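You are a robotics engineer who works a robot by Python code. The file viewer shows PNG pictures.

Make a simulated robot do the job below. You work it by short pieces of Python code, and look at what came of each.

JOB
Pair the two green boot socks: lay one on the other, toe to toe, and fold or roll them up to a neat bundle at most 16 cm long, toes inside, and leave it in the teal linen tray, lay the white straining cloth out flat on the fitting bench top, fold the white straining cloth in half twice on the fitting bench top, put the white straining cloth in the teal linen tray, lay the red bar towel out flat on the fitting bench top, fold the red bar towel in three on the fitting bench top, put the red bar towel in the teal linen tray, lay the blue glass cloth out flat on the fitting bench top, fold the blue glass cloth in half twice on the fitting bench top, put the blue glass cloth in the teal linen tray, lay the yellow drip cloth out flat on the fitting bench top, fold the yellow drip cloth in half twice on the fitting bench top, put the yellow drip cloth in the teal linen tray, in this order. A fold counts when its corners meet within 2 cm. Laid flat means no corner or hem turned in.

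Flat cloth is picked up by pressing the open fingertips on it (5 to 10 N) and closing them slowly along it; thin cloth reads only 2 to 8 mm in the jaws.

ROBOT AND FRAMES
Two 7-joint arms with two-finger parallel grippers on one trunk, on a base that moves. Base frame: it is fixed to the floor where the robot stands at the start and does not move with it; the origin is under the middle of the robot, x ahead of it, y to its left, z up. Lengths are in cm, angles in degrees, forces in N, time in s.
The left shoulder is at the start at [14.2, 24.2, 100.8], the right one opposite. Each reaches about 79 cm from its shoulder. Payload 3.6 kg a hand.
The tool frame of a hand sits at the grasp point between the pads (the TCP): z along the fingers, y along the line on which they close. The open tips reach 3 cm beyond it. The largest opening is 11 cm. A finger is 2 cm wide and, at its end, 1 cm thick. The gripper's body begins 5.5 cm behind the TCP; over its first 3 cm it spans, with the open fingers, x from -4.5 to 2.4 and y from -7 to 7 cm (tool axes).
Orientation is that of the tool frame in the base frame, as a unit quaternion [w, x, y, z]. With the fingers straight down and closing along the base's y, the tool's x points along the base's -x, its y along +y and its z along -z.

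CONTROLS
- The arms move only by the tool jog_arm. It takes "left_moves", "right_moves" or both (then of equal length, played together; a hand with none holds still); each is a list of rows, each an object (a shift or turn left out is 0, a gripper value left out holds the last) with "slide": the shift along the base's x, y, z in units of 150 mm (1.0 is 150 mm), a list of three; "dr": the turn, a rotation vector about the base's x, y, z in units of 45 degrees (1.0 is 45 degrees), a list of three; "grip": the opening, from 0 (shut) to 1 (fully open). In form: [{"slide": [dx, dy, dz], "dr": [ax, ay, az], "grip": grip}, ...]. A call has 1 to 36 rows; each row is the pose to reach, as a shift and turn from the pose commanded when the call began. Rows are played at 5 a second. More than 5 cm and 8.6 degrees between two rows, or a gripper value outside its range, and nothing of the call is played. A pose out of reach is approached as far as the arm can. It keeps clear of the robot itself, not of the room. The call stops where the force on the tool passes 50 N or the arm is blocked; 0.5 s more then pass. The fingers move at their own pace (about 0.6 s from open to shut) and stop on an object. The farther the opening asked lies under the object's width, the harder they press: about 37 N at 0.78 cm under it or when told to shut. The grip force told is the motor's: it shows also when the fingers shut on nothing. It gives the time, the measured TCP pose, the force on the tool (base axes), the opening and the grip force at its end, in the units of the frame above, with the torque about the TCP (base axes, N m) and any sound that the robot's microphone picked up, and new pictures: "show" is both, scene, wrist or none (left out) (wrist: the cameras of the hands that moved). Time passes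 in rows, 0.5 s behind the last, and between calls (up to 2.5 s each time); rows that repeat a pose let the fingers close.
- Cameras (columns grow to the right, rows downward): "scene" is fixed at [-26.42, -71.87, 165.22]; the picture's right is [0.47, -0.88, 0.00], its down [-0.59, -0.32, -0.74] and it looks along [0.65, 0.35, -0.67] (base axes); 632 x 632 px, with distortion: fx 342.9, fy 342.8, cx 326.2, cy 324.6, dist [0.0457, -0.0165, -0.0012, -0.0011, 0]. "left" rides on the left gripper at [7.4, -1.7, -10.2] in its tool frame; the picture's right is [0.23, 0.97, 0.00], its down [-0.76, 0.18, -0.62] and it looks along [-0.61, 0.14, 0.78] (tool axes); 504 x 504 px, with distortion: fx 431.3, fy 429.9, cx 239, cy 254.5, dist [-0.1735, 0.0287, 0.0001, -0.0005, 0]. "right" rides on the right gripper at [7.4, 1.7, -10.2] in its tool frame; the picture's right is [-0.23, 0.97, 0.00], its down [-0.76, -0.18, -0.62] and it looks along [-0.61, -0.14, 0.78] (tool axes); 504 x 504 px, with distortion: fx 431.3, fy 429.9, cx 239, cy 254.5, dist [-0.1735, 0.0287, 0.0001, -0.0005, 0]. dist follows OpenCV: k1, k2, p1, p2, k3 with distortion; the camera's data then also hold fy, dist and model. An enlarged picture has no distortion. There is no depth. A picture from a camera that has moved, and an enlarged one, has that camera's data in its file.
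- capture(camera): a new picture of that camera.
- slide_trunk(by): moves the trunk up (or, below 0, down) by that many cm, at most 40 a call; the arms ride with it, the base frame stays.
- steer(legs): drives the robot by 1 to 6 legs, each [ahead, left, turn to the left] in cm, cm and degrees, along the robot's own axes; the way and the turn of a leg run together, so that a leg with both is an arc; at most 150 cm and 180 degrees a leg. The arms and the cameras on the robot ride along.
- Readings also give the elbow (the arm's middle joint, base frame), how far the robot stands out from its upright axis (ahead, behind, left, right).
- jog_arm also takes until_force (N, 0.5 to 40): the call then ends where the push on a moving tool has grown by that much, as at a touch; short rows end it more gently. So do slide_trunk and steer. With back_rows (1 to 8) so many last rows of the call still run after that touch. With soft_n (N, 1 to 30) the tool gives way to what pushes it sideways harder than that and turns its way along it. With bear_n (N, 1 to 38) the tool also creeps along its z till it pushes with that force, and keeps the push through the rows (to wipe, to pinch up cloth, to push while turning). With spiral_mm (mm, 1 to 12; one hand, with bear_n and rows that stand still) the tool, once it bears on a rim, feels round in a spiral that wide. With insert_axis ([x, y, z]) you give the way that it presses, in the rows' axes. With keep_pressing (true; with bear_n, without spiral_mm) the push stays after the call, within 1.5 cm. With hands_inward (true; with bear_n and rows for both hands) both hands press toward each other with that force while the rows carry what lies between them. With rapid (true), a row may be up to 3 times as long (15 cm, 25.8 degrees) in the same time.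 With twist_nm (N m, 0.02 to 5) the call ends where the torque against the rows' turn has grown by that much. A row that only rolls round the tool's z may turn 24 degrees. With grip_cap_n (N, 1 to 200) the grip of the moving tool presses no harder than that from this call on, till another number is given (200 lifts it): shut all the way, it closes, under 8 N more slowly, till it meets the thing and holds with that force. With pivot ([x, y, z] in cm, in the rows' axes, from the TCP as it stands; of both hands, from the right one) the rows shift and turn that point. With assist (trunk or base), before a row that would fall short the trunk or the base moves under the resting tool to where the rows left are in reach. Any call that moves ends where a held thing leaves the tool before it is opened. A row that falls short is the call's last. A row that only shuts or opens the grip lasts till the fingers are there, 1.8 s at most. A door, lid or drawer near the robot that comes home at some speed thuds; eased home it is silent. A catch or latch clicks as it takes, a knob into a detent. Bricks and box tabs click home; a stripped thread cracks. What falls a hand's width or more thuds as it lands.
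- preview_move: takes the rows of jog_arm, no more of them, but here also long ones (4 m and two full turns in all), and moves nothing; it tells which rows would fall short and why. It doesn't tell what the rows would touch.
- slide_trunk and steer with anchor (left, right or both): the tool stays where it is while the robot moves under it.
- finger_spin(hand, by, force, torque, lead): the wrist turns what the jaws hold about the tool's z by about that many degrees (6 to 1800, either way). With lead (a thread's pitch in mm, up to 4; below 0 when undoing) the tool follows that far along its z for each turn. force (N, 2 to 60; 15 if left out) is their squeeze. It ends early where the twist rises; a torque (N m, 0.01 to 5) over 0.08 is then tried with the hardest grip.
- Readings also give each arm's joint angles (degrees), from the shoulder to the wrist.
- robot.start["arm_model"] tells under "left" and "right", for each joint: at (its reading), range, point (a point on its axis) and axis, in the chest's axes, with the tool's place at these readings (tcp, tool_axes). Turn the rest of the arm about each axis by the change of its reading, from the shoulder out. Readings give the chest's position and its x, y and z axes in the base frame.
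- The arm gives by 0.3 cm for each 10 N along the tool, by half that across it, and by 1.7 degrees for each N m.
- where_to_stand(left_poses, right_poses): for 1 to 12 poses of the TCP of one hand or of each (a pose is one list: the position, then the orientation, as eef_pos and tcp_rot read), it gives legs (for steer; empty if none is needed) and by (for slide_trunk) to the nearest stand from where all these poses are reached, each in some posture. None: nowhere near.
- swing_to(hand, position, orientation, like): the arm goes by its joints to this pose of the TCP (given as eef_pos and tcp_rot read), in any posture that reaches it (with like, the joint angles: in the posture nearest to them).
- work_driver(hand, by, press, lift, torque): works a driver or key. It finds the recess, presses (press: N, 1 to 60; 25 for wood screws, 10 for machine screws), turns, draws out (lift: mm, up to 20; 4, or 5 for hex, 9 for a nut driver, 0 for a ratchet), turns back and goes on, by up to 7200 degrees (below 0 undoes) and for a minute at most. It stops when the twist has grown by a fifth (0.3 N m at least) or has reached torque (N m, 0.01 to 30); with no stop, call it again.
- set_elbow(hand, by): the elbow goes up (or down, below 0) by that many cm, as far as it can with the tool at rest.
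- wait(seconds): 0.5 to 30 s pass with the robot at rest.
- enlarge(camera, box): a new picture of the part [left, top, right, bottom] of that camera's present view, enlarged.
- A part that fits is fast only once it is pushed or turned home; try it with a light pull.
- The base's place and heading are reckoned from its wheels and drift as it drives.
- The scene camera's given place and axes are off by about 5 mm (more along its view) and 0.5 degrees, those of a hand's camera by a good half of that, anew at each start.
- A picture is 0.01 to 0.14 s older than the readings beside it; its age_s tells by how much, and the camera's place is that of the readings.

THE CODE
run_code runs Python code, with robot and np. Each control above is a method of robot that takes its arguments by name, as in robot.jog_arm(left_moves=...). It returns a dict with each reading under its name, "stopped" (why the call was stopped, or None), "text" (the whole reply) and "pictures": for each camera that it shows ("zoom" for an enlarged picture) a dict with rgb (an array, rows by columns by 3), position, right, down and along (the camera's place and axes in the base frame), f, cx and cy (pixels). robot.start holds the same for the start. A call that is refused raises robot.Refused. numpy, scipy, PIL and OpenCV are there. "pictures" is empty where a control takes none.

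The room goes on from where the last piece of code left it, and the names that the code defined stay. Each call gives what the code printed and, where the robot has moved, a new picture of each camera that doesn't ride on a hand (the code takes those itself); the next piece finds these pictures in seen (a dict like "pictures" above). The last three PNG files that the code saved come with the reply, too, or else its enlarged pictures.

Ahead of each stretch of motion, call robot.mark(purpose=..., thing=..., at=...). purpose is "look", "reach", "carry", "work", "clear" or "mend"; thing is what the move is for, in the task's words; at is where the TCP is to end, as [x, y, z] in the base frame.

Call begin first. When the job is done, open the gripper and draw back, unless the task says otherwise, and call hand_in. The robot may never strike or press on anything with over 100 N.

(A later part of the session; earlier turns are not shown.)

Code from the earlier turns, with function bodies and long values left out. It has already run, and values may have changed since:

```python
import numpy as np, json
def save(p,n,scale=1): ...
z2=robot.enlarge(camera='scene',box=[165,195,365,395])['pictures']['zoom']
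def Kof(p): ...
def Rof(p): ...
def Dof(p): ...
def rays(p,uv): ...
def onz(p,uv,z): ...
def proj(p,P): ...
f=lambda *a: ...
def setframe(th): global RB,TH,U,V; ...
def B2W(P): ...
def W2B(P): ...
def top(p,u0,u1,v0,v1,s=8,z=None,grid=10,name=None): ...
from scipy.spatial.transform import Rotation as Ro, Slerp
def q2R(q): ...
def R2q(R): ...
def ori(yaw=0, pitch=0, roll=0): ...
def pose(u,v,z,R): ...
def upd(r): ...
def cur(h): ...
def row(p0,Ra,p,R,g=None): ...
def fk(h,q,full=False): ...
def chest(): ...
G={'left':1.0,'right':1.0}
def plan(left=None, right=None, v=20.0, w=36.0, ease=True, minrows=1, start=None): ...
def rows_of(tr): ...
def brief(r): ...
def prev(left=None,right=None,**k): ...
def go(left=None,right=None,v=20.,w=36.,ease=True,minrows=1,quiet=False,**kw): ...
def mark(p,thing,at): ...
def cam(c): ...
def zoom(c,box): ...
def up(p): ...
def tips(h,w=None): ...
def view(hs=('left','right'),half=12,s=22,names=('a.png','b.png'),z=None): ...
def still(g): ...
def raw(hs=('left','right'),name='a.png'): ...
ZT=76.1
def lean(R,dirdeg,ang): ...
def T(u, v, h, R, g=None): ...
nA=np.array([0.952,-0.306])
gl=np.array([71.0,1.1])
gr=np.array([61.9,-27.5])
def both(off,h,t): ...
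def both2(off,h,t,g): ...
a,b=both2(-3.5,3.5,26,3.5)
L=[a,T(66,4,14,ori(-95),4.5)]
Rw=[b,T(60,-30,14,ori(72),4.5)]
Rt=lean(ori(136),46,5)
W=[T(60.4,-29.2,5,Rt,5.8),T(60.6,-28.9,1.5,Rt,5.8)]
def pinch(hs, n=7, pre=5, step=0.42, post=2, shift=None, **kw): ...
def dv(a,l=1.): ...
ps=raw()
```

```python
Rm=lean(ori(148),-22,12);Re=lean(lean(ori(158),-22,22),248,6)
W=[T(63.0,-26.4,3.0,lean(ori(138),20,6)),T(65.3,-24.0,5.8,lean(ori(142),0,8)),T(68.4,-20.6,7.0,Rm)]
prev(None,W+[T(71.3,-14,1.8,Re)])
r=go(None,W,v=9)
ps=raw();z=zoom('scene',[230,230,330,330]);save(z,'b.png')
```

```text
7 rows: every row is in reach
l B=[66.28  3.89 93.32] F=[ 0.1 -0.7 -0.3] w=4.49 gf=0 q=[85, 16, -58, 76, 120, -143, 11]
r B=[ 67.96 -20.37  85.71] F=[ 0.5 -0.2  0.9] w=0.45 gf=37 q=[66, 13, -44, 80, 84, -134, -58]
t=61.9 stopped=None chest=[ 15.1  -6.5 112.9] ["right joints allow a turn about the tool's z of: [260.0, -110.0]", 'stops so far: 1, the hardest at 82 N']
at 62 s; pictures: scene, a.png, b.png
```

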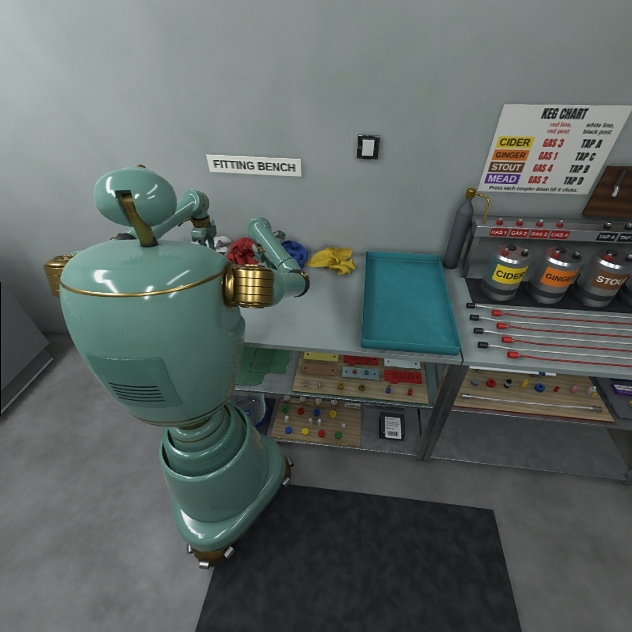

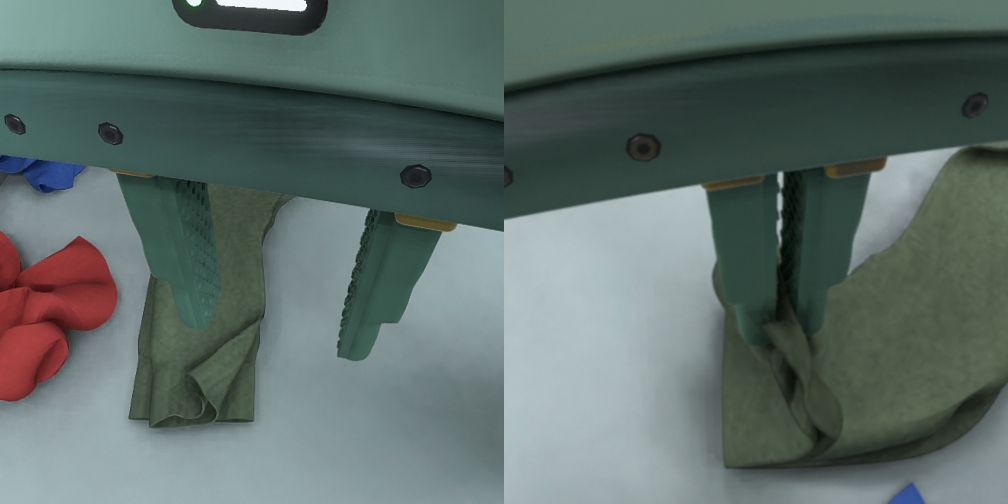

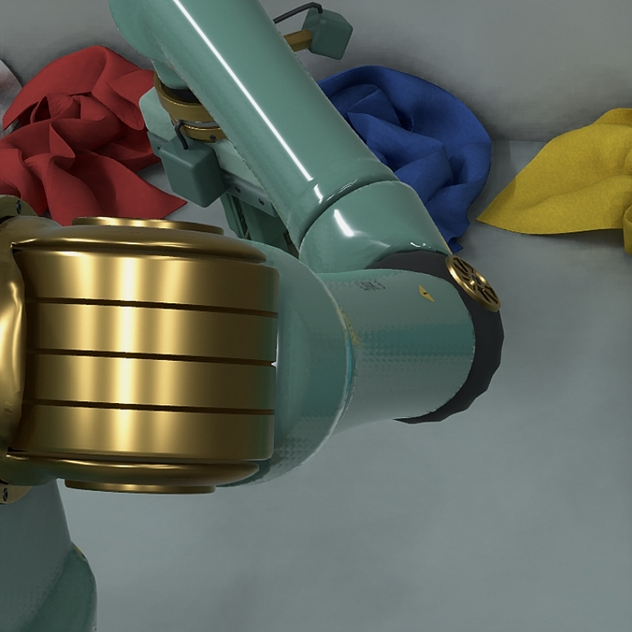

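```python
W=[T(70.2,-16.8,5.0,lean(ori(154),-22,18)),T(71.3,-14,1.8,Re)]
mark('work','fold the toes of the green boot socks',W[-1][0])
r=go(None,W,v=8)
ps=view(half=14,s=18,z=76.6)
```

```text
l B=[66.29  3.88 93.32] F=[-0.1 -0.4 -0.6] w=4.49 gf=0 q=[85, 16, -58, 76, 120, -143, 11]
r B=[ 70.29 -13.37  80.63] F=[-0.1 -1.5  0.5] w=0.46 gf=37 q=[69, 1, -57, 64, 62, -116, -74]
t=63.8 stopped=None chest=[ 15.1  -6.5 112.9] ["right joints allow a turn about the tool's z of: [270.0, -100.0]", 'stops so far: 1, the hardest at 82 N']
at 64 s; pictures: scene, t.png, a.png, b.png
```

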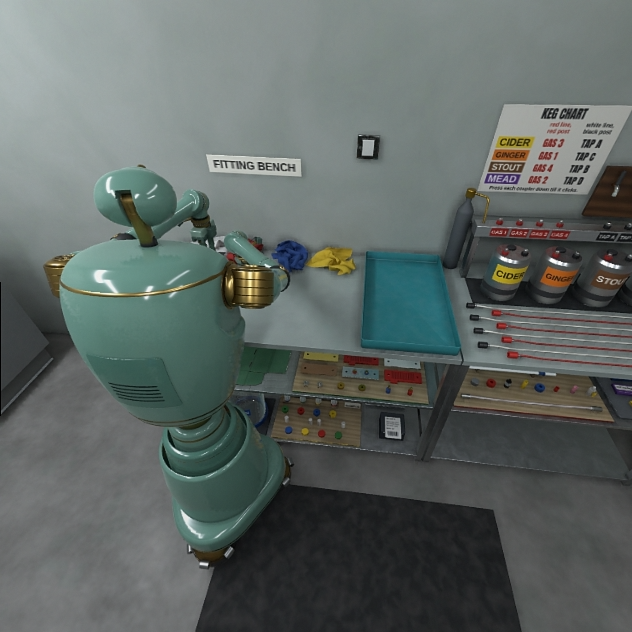

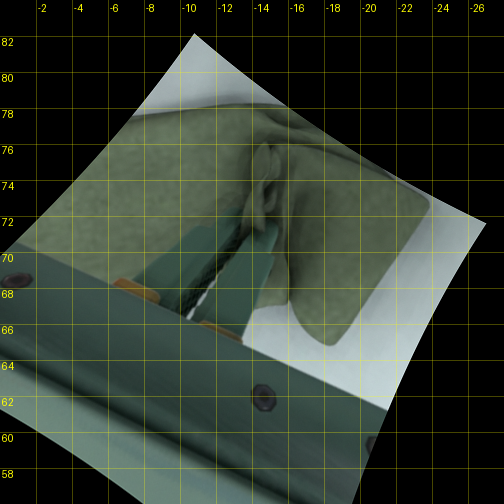

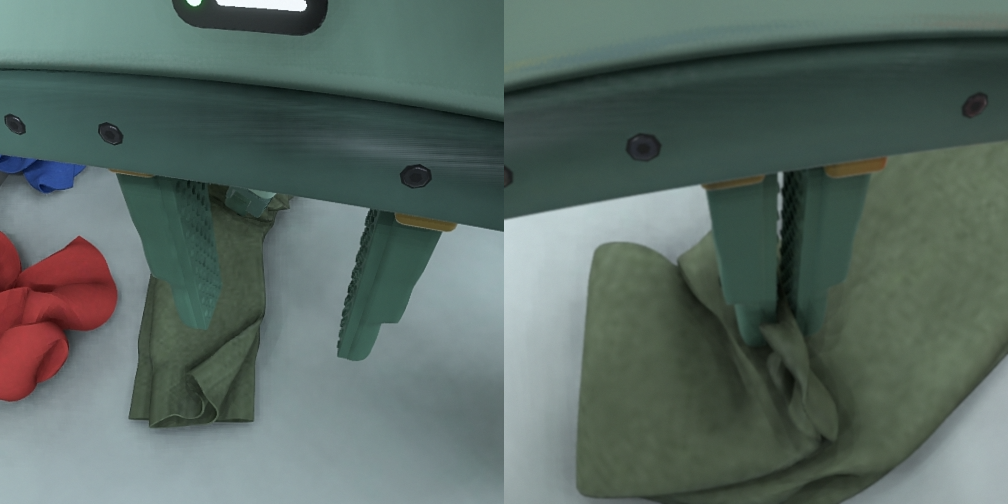

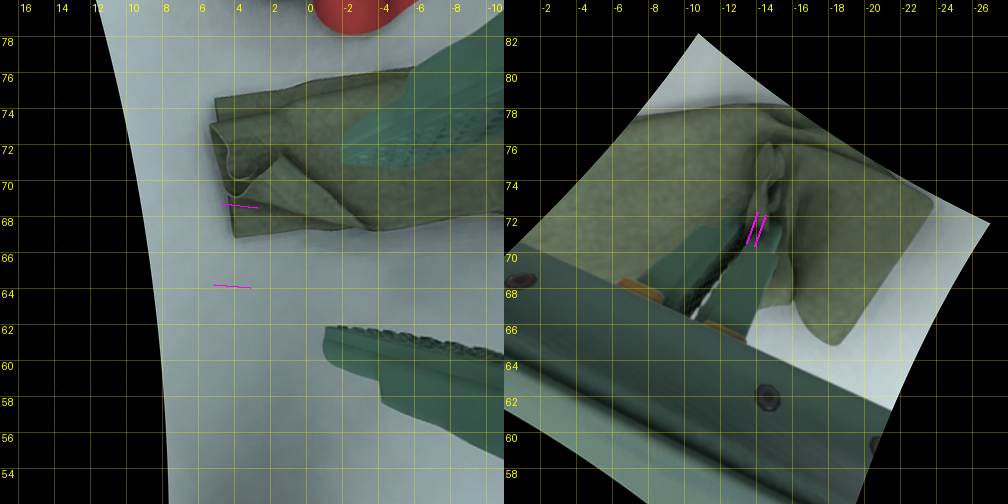

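```python
mark('clear','toes of the green boot socks',[62,-32,92])
go(None,[T(71.3,-14,1.8,Re,2.6)],minrows=3,quiet=True)
mark('reach','cuffs of the green boot socks',[71,3.3,80])
Rc=lean(lean(ori(9),9,12),-81,5)
L=[T(67,4,12,lean(ori(-75),9,3),4.8),T(70.8,3.4,5,lean(ori(-8),9,10),4.8),T(71.3,3.3,1.6,Rc,4.8)]
Rw=[T(70,-15,7,lean(ori(150),-22,16),3),T(66,-28,12,ori(108),6),T(66,-31,12,ori(95),7)]
if 'every' in prev(L,Rw): r=go(L,Rw,v=14)
ps=view(half=14,s=18,z=76.6)
top(ps['right'],58,84,-30,10,s=20,grid=2,name='c.png',z=76.8);
```

```text
16 rows: every row is in reach
l B=[70.14  3.53 80.37] F=[-0.3  1.3 -0.2] w=4.80 gf=0 q=[71, 16, -59, 71, 79, -105, 87]
r B=[ 66.02 -30.83  91.25] F=[ 1.   0.4 -0.1] w=7.04 gf=0 q=[76, 32, -50, 82, 117, -139, -4]
t=68.8 stopped=None chest=[ 15.2  -6.5 112.8] ["left joints allow a turn about the tool's z of: [250.0, -90.0]", "right joints allow a turn about the tool's z of: [190.0, -180.0]", 'stops so far: 1, the hardest at 82 N']
at 69 s; pictures: scene, a.png, b.png, c.png
```

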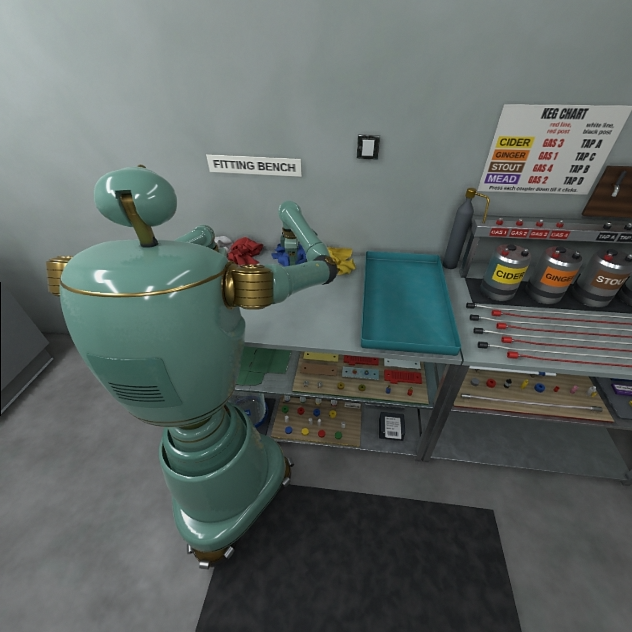

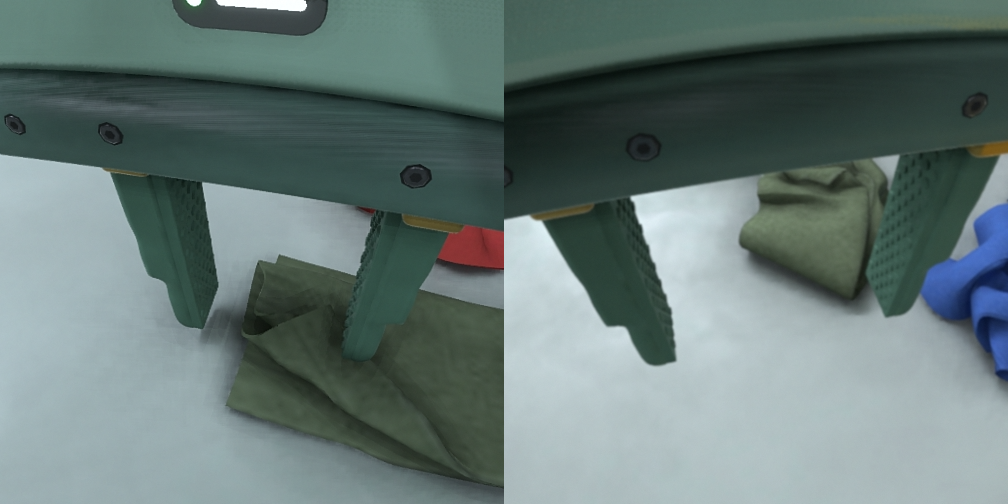

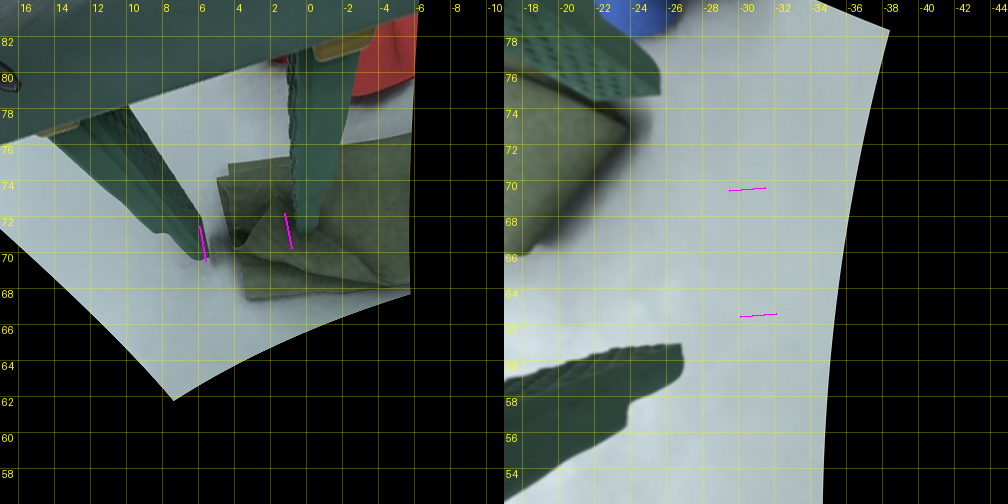

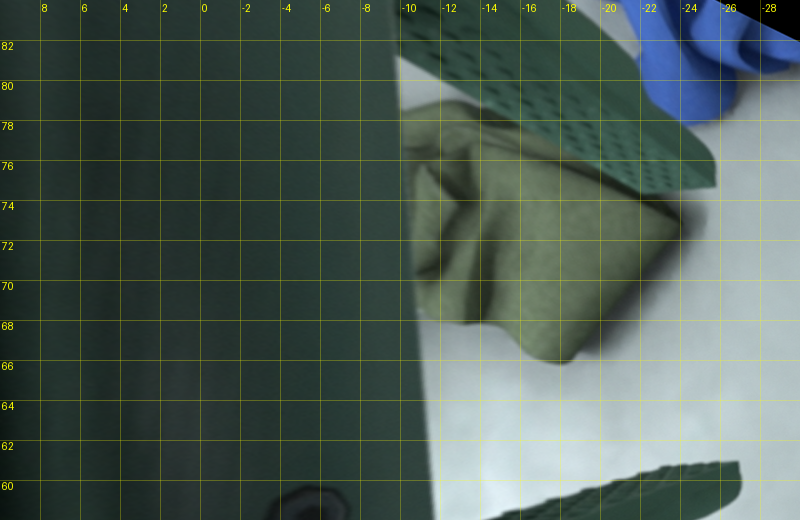

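```python
go([T(71.4,2.6,0.9,Rc)],None,v=8,quiet=True)
mark('work','fold the cuffs of the green boot socks over the toes',[70,-19,81])
r=pinch(('left',),pre=5,shift={'left':dv(-81,2.0)})
ps=raw(('left',),'c.png')
Rce=lean(lean(ori(-16),-16,22),74,22)
L=[T(71.7,-0.6,4,lean(ori(6),6,12)),T(72.3,-4.5,8,lean(ori(2),2,14)),T(72.6,-11,10,lean(lean(ori(-5),-5,18),85,6))]
Rw=[T(65,-35,13,ori(92)),T(64,-40,14,ori(88)),T(62,-45,15,ori(80))]
prev(L+[T(71,-20,2.8,Rce)],Rw)
r=go(L,Rw,v=9)
ps=raw()
```

```text
l B=[71.32  0.84 79.58] F=[-0.6  0.6  6.5] w=0.48 gf=37 q=[72, 10, -60, 63, 76, -102, 85]
r B=[ 65.94 -30.92  91.15] F=[-0.2 -1.1 -0.4] w=7.04 gf=0 q=[76, 32, -50, 82, 117, -139, -4]
t=73.7 stopped=None chest=[ 15.   -6.5 112.8] ['left_mean force: [-1.32, 1.22, 7.09]', 'right_mean force: [-0.04, 0.27, -0.56]', "left joints allow a turn about the tool's z of: [250.0, -120.0]", 'stops so far: 1, the hardest at 82 N']
9 rows: left hand would fall short: row 7, 8, 9 (row 7: joint 2 at its end (1 is at the shoulder); short by 0.6 cm and 1.0 degrees; the last pose is in reach with the trunk moved by -20.0 cm; with assist the robot looks for a place from which the rows are in reach)
l B=[ 71.7  -11.06  88.63] F=[ 0.3  0.1 -0.2] w=0.47 gf=37 q=[85, -11, -64, 47, 74, -110, 80]
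r B=[ 61.9  -44.92  94.02] F=[ 0.3 -0.4 -0.2] w=7.04 gf=0 q=[74, 53, -47, 88, 124, -136, -3]
t=77.1 stopped=None chest=[ 15.1  -6.5 112.8] ["left joints allow a turn about the tool's z of: [250.0, -100.0]", "right joints allow a turn about the tool's z of: [190.0, -190.0]", 'stops so far: 1, the hardest at 82 N']
at 77 s; pictures: scene, c.png, a.png
```

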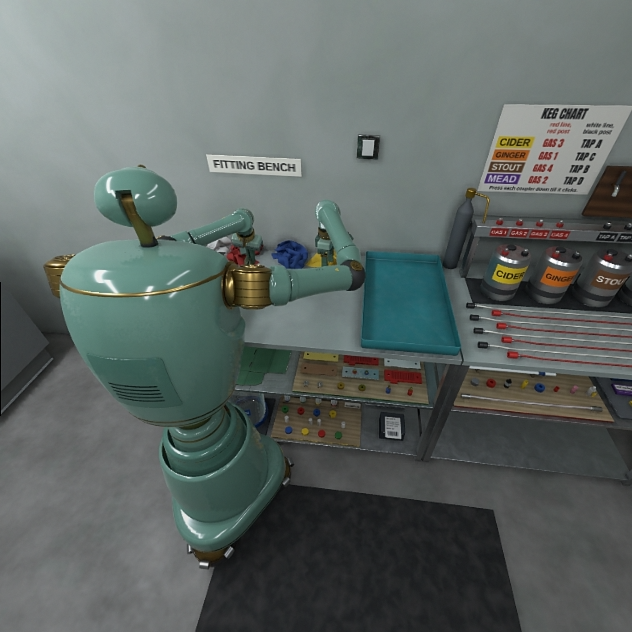

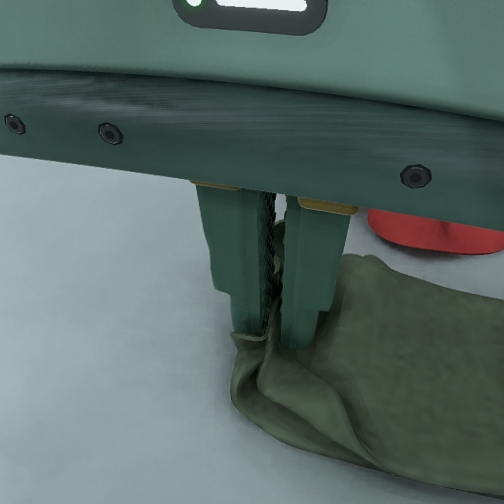

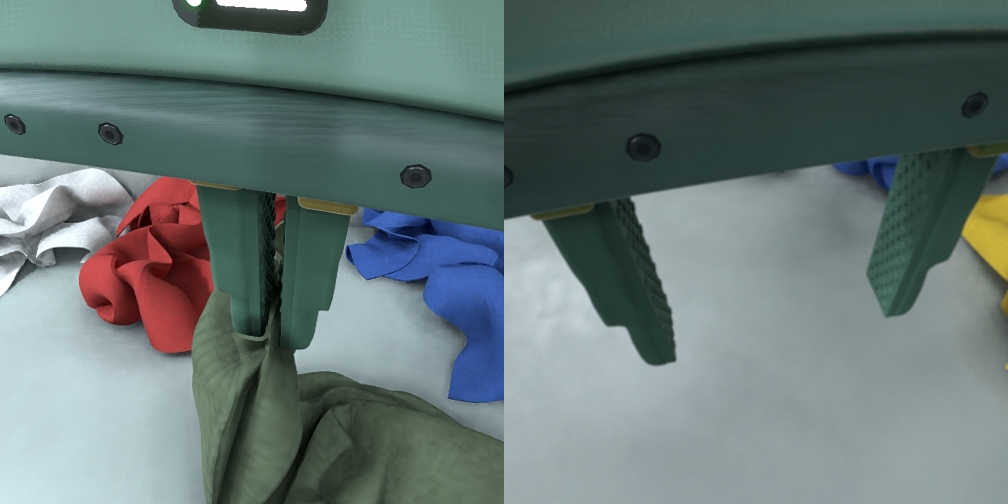

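```python
for bl in (14,8,3,-3):
    Rce=lean(lean(ori(-16),-16,22),74,bl)
    L=[T(71.8,-16.5,7.5,lean(lean(ori(-12),-12,21),78,min(6,bl))),T(71,-20.3,3.0,Rce)]
    if 'every' in prev(L,None): break
print(bl)
r=go(L,None,v=8)
ps=view(('left',),half=14,s=18,z=77.5)
```

```text
5 rows: left hand would fall short: row 4, 5 (row 4: joint 2 at its end (1 is at the shoulder); short by 1.1 cm and 1.0 degrees; the last pose is in reach with the trunk moved by -15.0 cm; with assist the robot looks for a place from which the rows are in reach)
5 rows: left hand would fall short: row 5 (row 5: joint 2 at its end (1 is at the shoulder); short by 1.2 cm and 1.0 degrees; the last pose is in reach with the trunk moved by -10.0 cm; with assist the robot looks for a place from which the rows are in reach)
4 rows: every row is in reach
3
l B=[ 70.02 -19.74  81.77] F=[-0.  -0.5  1.2] w=0.47 gf=37 q=[82, -26, -69, 25, 62, -82, 60]
r B=[ 61.9  -44.89  94.  ] F=[-0.9 -0.2  0.2] w=7.04 gf=0 q=[74, 53, -47, 88, 124, -136, -3]
t=80.1 stopped=None chest=[ 15.1  -6.5 112.8] ["left joints allow a turn about the tool's z of: [230.0, -110.0]", 'stops so far: 1, the hardest at 82 N']
at 80 s; pictures: scene, t.png, a.png, b.png
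```

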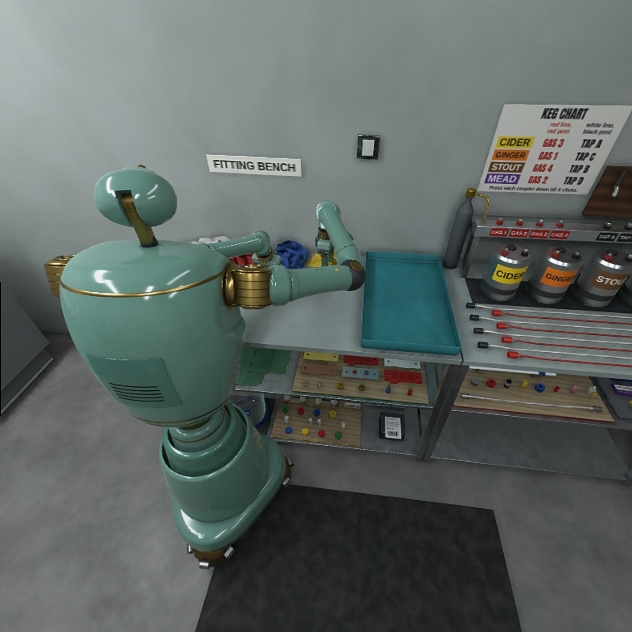

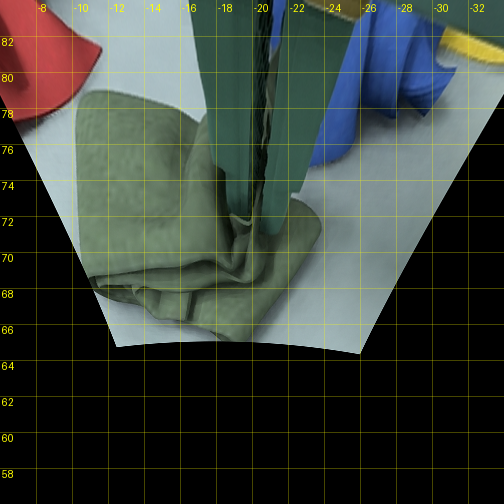

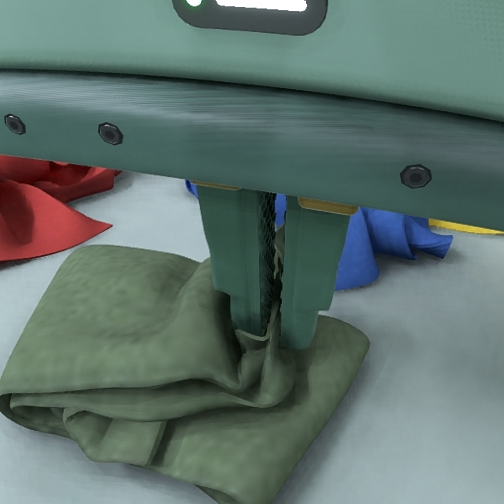

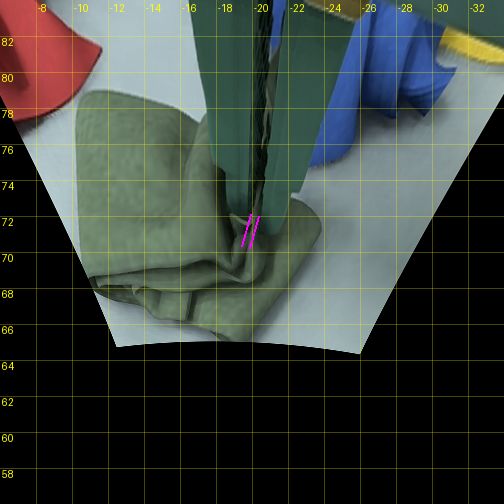

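```python
Rce=lean(lean(ori(-22),-22,22),68,0)
go([T(69.3,-19.8,2.7,Rce)],None,v=5,quiet=True)
mark('clear','green boot socks',[62,-5,95])
go([T(69.2,-20.1,2.7,Rce,2.6)],None,minrows=3,quiet=True)
L=[T(68,-19.5,7,Rce,3),T(63,-8,14,ori(-40),4)]
if 'every' in prev(L,None): r=go(L,None,v=14)
ps=raw()
top(ps['left'],58,86,-34,0,s=22,grid=2,name='c.png',z=77.5);
```

```text
7 rows: every row is in reach
l B=[62.91 -8.05 93.02] F=[-1.1  0.7 -0.3] w=3.96 gf=0 q=[88, 1, -66, 70, 118, -137, 74]
r B=[ 61.91 -44.9   94.01] F=[-0.4  0.3  0.2] w=7.04 gf=0 q=[74, 53, -47, 88, 124, -136, -3]
t=86.2 stopped=None chest=[ 15.1  -6.5 112.9] ["left joints allow a turn about the tool's z of: [250.0, -140.0]", 'stops so far: 1, the hardest at 82 N']
at 86 s; pictures: scene, a.png, c.png
```

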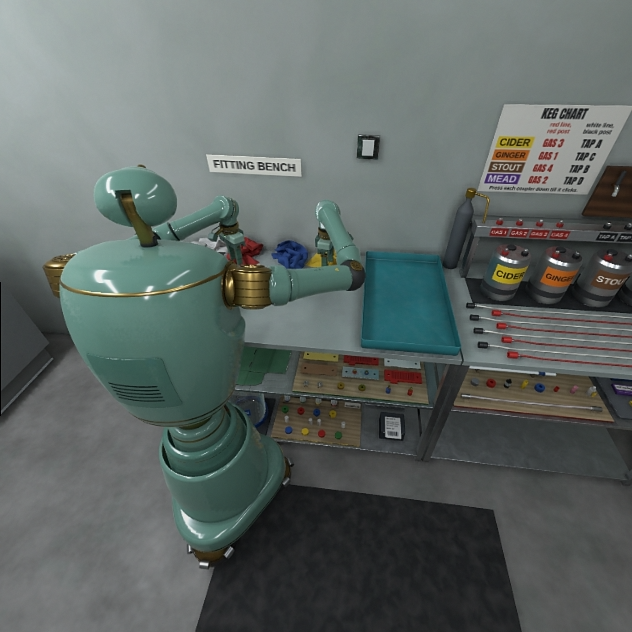

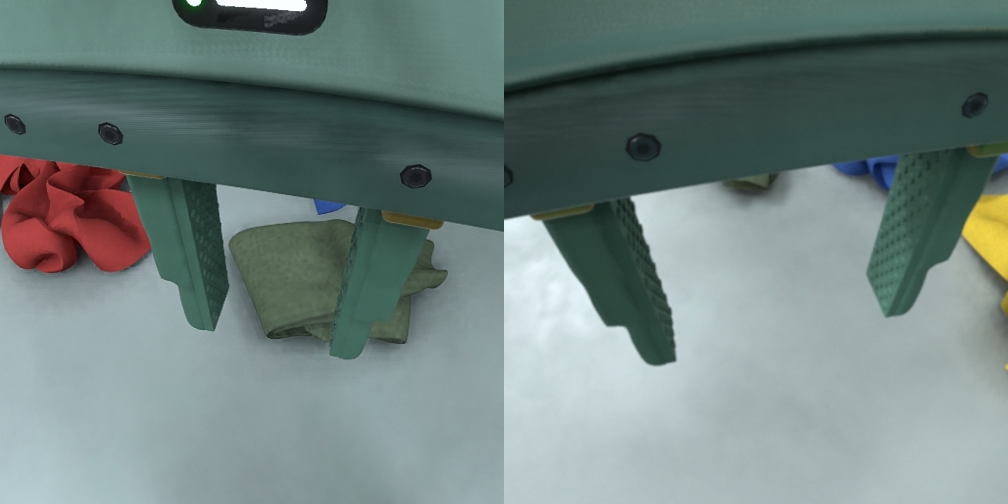

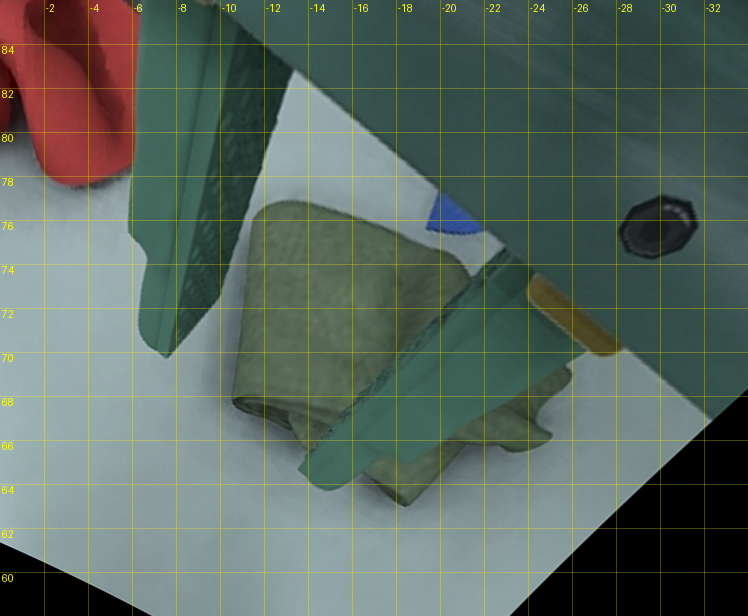

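```python
pA=ps['left']
mark('reach','cuffs of the green boot socks',[64,-26,92])
L=[T(60,4,16,ori(-55),8)];Rw=[T(64,-26,13,ori(70),9)]
if 'every' in prev(L,Rw): r=go(L,Rw,v=16)
ps=raw()
top(ps['left'],58,86,-34,0,s=22,grid=2,name='b.png',z=77.3);top(ps['right'],58,86,-34,0,s=22,grid=2,name='c.png',z=77.3);
```

```text
6 rows: every row is in reach
l B=[59.96  4.11 95.22] F=[-0.4 -0.7 -0.4] w=7.97 gf=0 q=[89, 24, -66, 94, 131, -140, 65]
r B=[ 64.3 -26.1  92. ] F=[ 0.4  0.5 -0.4] w=9.04 gf=0 q=[82, 32, -61, 87, 120, -133, 27]
t=89.2 stopped=None chest=[ 15.1  -6.5 112.8] ["left joints allow a turn about the tool's z of: [240.0, -160.0]", "right joints allow a turn about the tool's z of: [180.0, -210.0]", 'stops so far: 1, the hardest at 82 N']
at 89 s; pictures: scene, a.png, b.png, c.png
```

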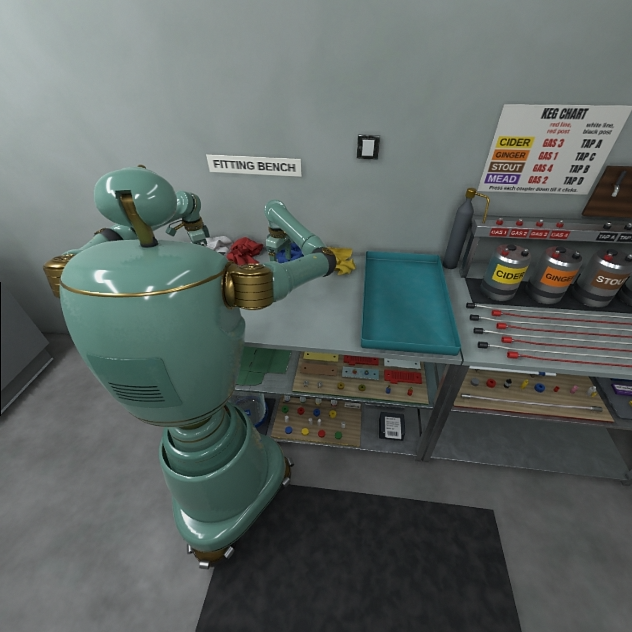

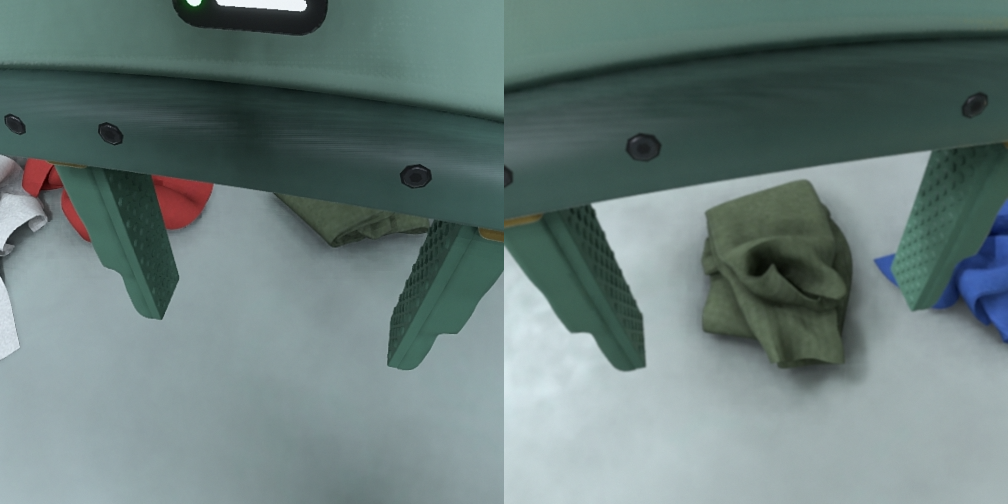

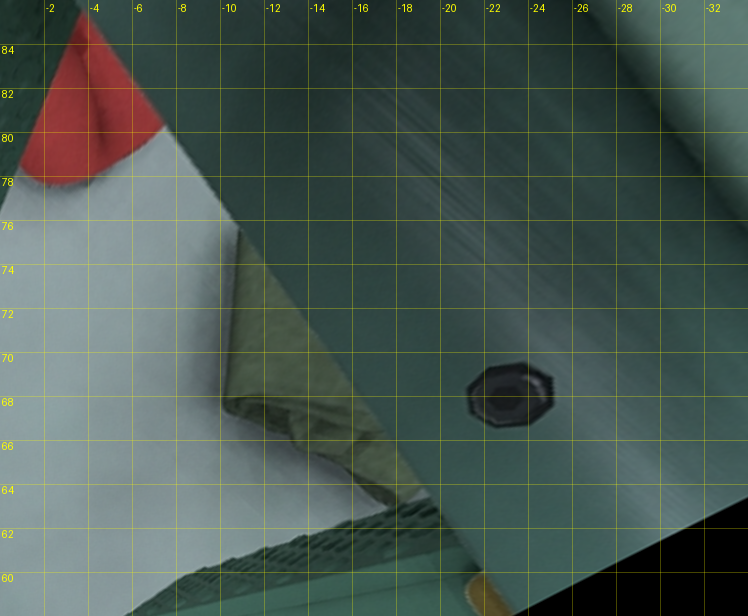

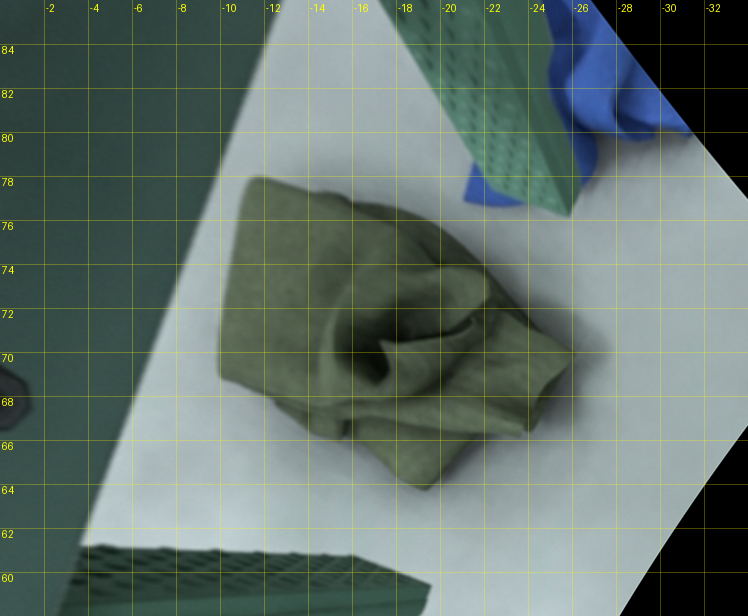

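```python
from scipy.optimize import least_squares
px=f(251,404,263,358,581,503,624,486,581,535,608,562,161,548)
Pw=B2W(np.c_[np.array([(67.3,4.0),(74.7,5.3),(57.0,-29.3),(60,-32.8),(53.2,-30.3),(49.8,-33.3),(46.3,3.9)]),np.full(7,76.35)])
print(W2B(onz(z2,px,76.35))-W2B(Pw))
def corr(p,x):
    q=dict(p);R=Ro.from_rotvec(np.radians(x[:3]))
    for k in('right','down','along'):q[k]=R.apply(np.array(p[k],float))
    q['position']=np.array(p['position'],float)+x[3:6];return q
res=least_squares(lambda x:np.r_[((onz(corr(z2,x),px,76.35)-Pw)[:,:2]/0.3).ravel(),x[:3]/0.5,x[3:]/0.8],np.zeros(6));XS=res.x;print(XS,res.fun[:14]*.3)
def szoom(box): return corr(zoom('scene',box),XS)
zt=szoom([345,235,475,365]);save(zt,'a.png',1.5)
top(zt,28,108,-100,-55,s=12,grid=5,name='b.png');
```

```text
[[ 2.51  1.09 -0.  ]
 [ 2.78  1.28  0.  ]
 [ 1.46  0.61  0.  ]
 [ 1.26  0.79  0.  ]
 [ 0.93  0.77 -0.  ]
 [ 1.07  0.84  0.  ]
 [ 2.21  1.58  0.  ]]
[-0.83 -0.17  0.54  0.19 -0.18 -0.08] [ 0.12 -0.16  0.13  0.07  0.15 -0.08 -0.07  0.1  -0.32 -0.12 -0.11  0.05  0.06  0.16]
at 89 s; pictures: a.png, b.png
```

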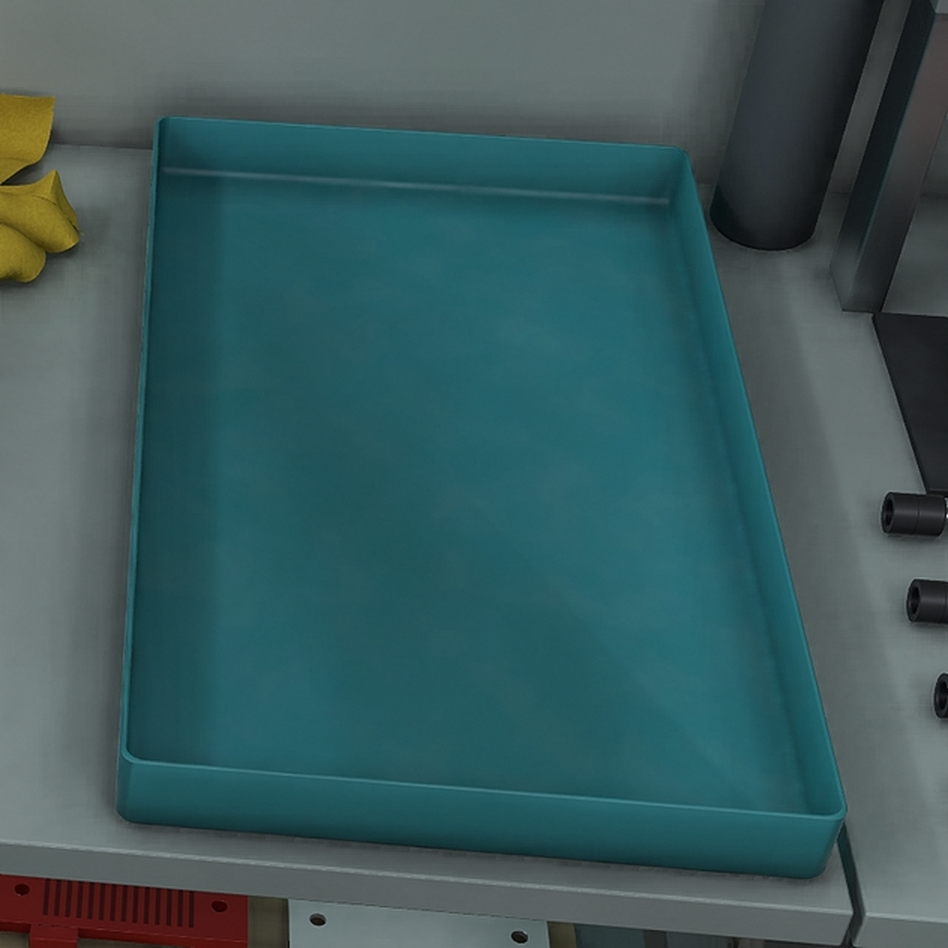

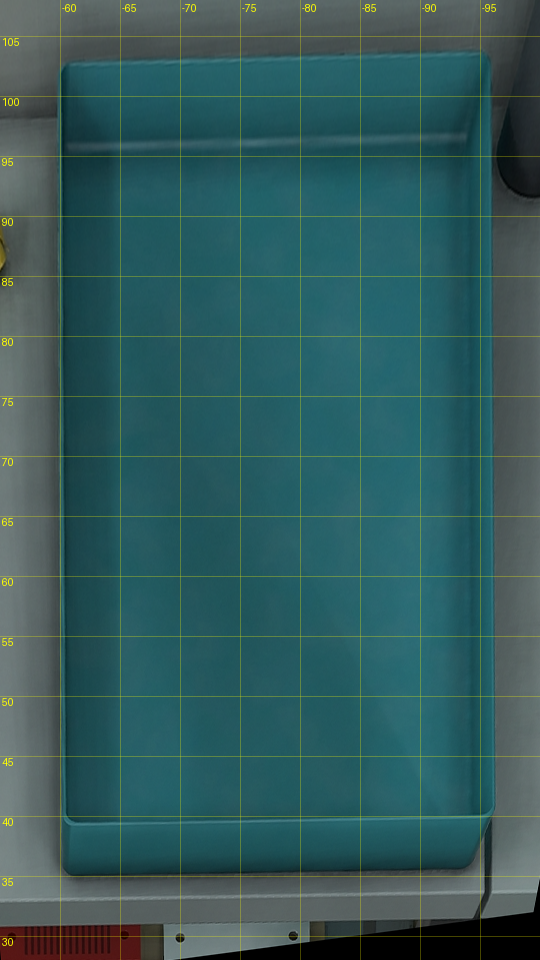

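```python
c0=np.array([70.2,-16.7]);aS=dv(-113)
def SP(s,h,R,g): q=c0+aS*s;return T(q[0],q[1],h,R,g)
Rb=lean(ori(157),-23,8)
mark('reach','green boot socks bundle',SP(6,0.6,Rb,7)[0])
W=[SP(3.5,8,lean(ori(135),-23,5),11),SP(2.6,2.9,Rb,11),SP(4.3,2.6,lean(Rb,67,4),9.5),SP(6.0,2.0,lean(Rb,67,9),7.6)]
if 'every' in prev(None,W): r=go(None,W,v=8)
ps=view(('right',),half=14,s=22,z=77.3)
```

```text
15 rows: every row is in reach
l B=[59.96  4.13 95.21] F=[-1.1  0.7  0.4] w=7.97 gf=0 q=[88, 24, -66, 94, 131, -140, 65]
r B=[ 67.09 -22.47  81.19] F=[-0.5  0.   0.6] w=7.57 gf=0 q=[62, 23, -49, 82, 83, -111, -80]
t=92.9 stopped=None chest=[ 15.1  -6.6 112.8] ["right joints allow a turn about the tool's z of: [280.0, -90.0]", 'stops so far: 1, the hardest at 82 N']
at 93 s; pictures: scene, t.png, a.png, b.png
```

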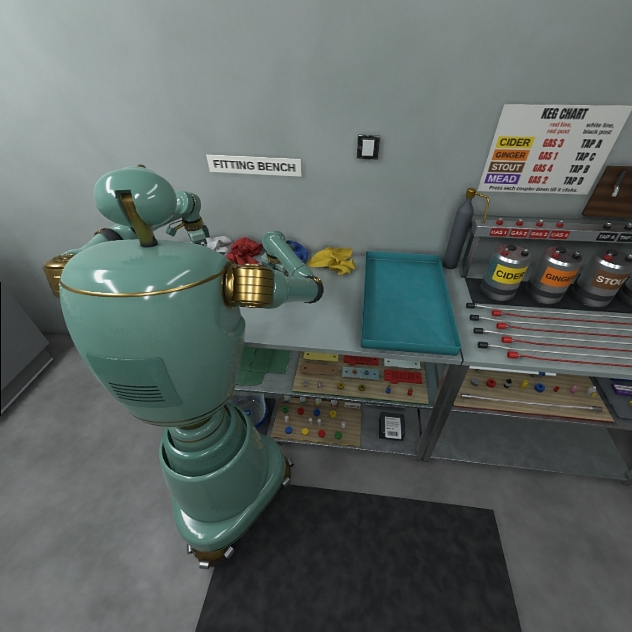

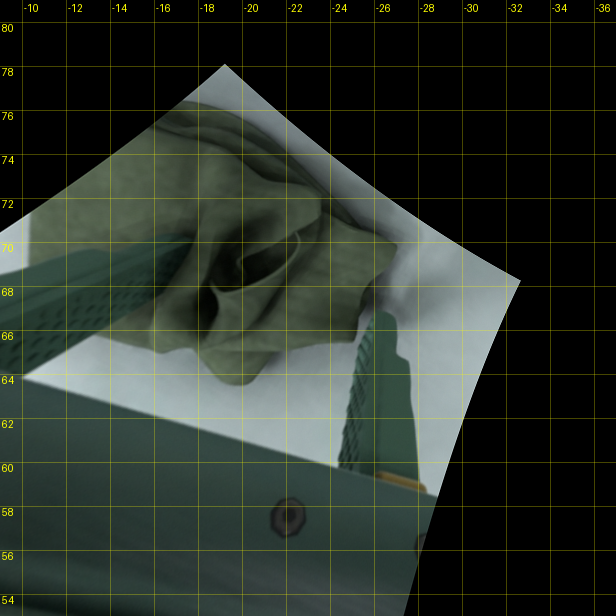

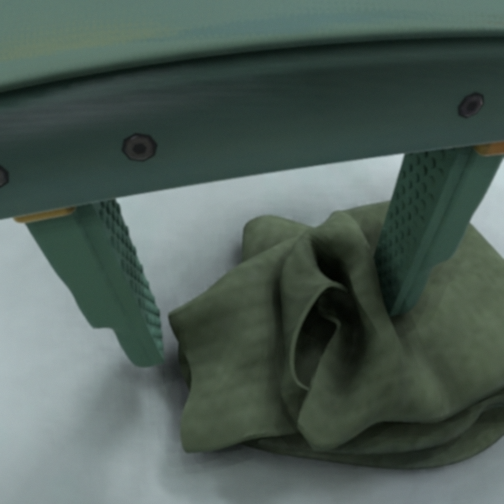

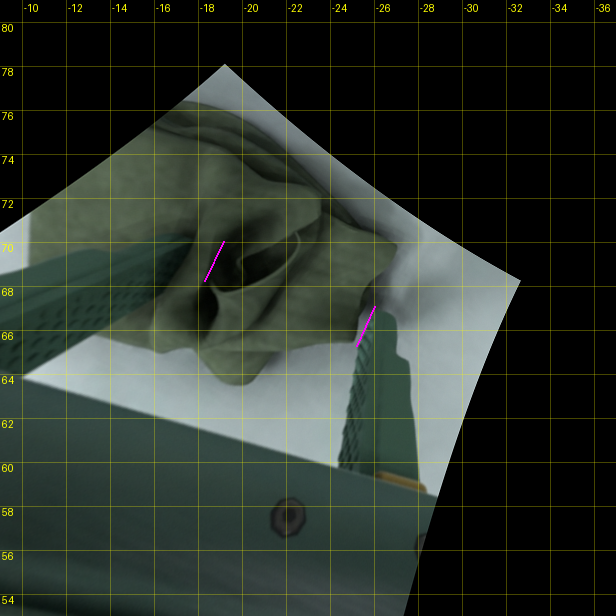

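```python
r=pinch(('right',),pre=8,step=0.5,shift={'right':dv(67,3.0)})
ps=raw(('right',),'b.png')
def tip(h): p,R=cur(h);return W2B(p+R.apply([0,0,3.]))-np.array([0,0,ZT])
t=tip('right');print(t)
mark('carry','green boot socks bundle',[38,-69,82])
W=[T(t[0],t[1]+0.5,5,lean(Rb,67,7)),T(t[0]-1,t[1]-1,14,ori(145))]
r=go(None,W,v=10)
ps=raw();save(szoom([230,220,330,320]),'c.png')
```

```text
l B=[59.91  4.11 95.26] F=[-0.4 -0.1  0.8] w=7.97 gf=0 q=[88, 24, -66, 94, 131, -140, 65]
r B=[ 68.49 -19.65  80.12] F=[ 0.3 -1.9  6.8] w=1.11 gf=35 q=[64, 18, -50, 76, 79, -107, -82]
t=98.4 stopped=None chest=[ 15.1  -6.6 112.8] ['left_mean force: [0.17, -0.36, 0.14]', 'right_mean force: [0.83, -1.38, 6.82]', "right joints allow a turn about the tool's z of: [280.0, -90.0]", 'stops so far: 1, the hardest at 82 N']
[ 69.05 -19.38   1.09]
l B=[59.96  4.12 95.23] F=[-0.1  0.   0.6] w=7.97 gf=0 q=[88, 24, -66, 94, 131, -140, 65]
r B=[ 68.16 -20.38  92.78] F=[1.  0.3 0.3] w=1.07 gf=33 q=[82, 16, -53, 71, 115, -140, -48]
t=101.3 stopped=None chest=[ 15.1  -6.6 112.8] ["right joints allow a turn about the tool's z of: [240.0, -130.0]", 'stops so far: 1, the hardest at 82 N']
at 102 s; pictures: scene, b.png, a.png, c.png
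```

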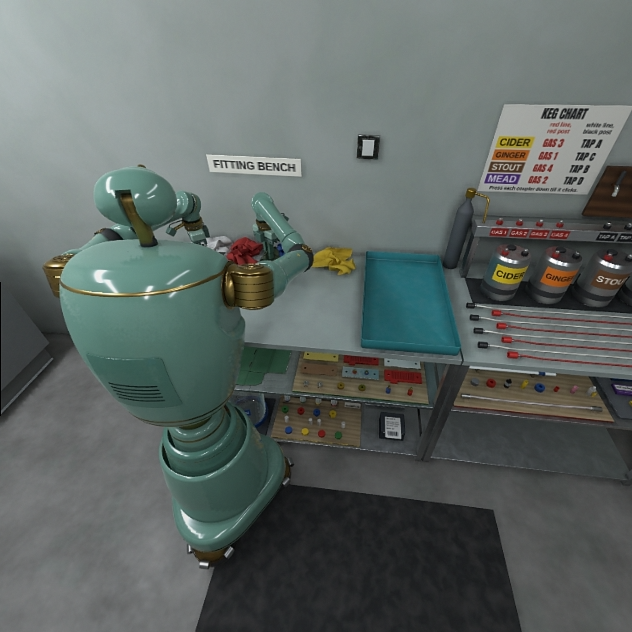

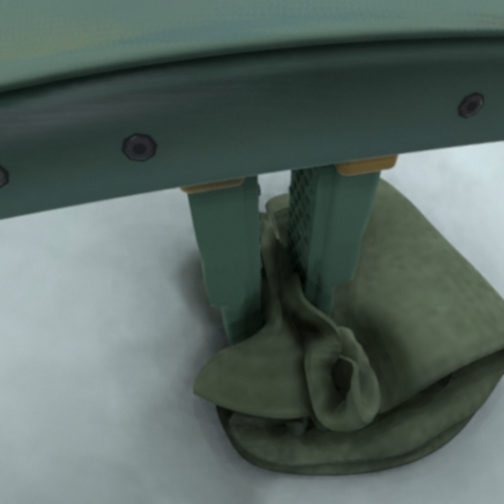

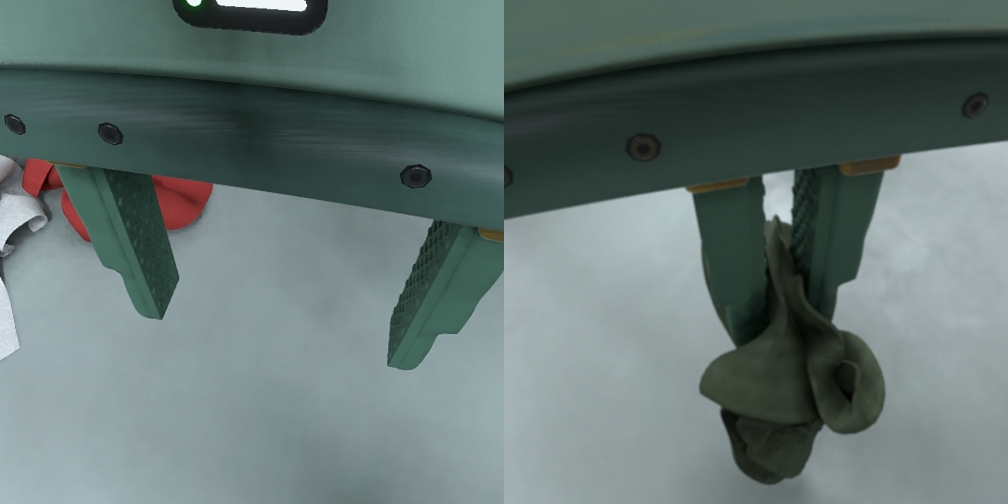

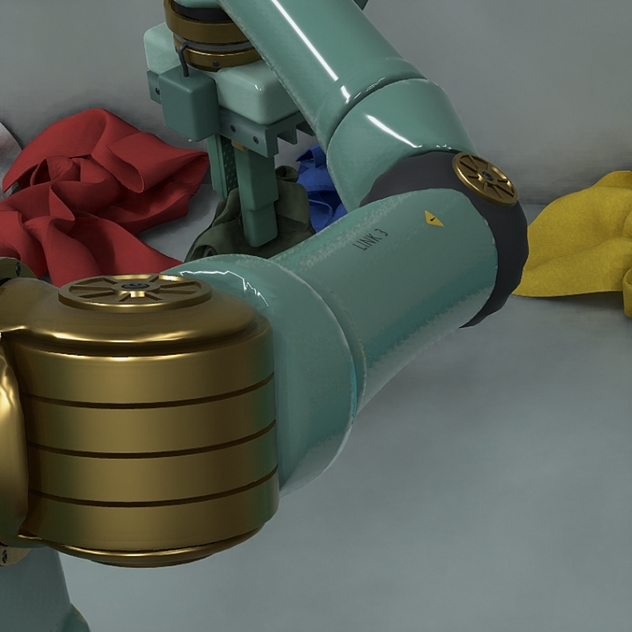

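```python
W=[T(62,-42,17,ori(120)),T(52,-62,17,ori(97)),T(49.5,-69,13,ori(90))]
if 'every' in prev(None,W+[T(38.6,-69,1.8,ori(90))]): r=go(None,W,v=20)
ps=raw(('right',));zs=szoom([340,250,450,360]);save(zs,'c.png',1.3)
top(ps['right'],30,62,-84,-52,s=20,grid=2,name='b.png',z=76.4);
```

```text
19 rows: every row is in reach
l B=[59.96  4.11 95.22] F=[-0.1 -0.4 -0.5] w=7.97 gf=0 q=[89, 24, -66, 95, 132, -140, 65]
r B=[ 49.46 -69.1   91.87] F=[-0.2 -0.7 -0.6] w=1.08 gf=32 q=[59, 86, -48, 78, 122, -107, -65]
t=106.0 stopped=None chest=[ 15.1  -6.6 112.7] ["right joints allow a turn about the tool's z of: [230.0, -140.0]", 'stops so far: 1, the hardest at 82 N']
at 107 s; pictures: scene, a.png, c.png, b.png
```

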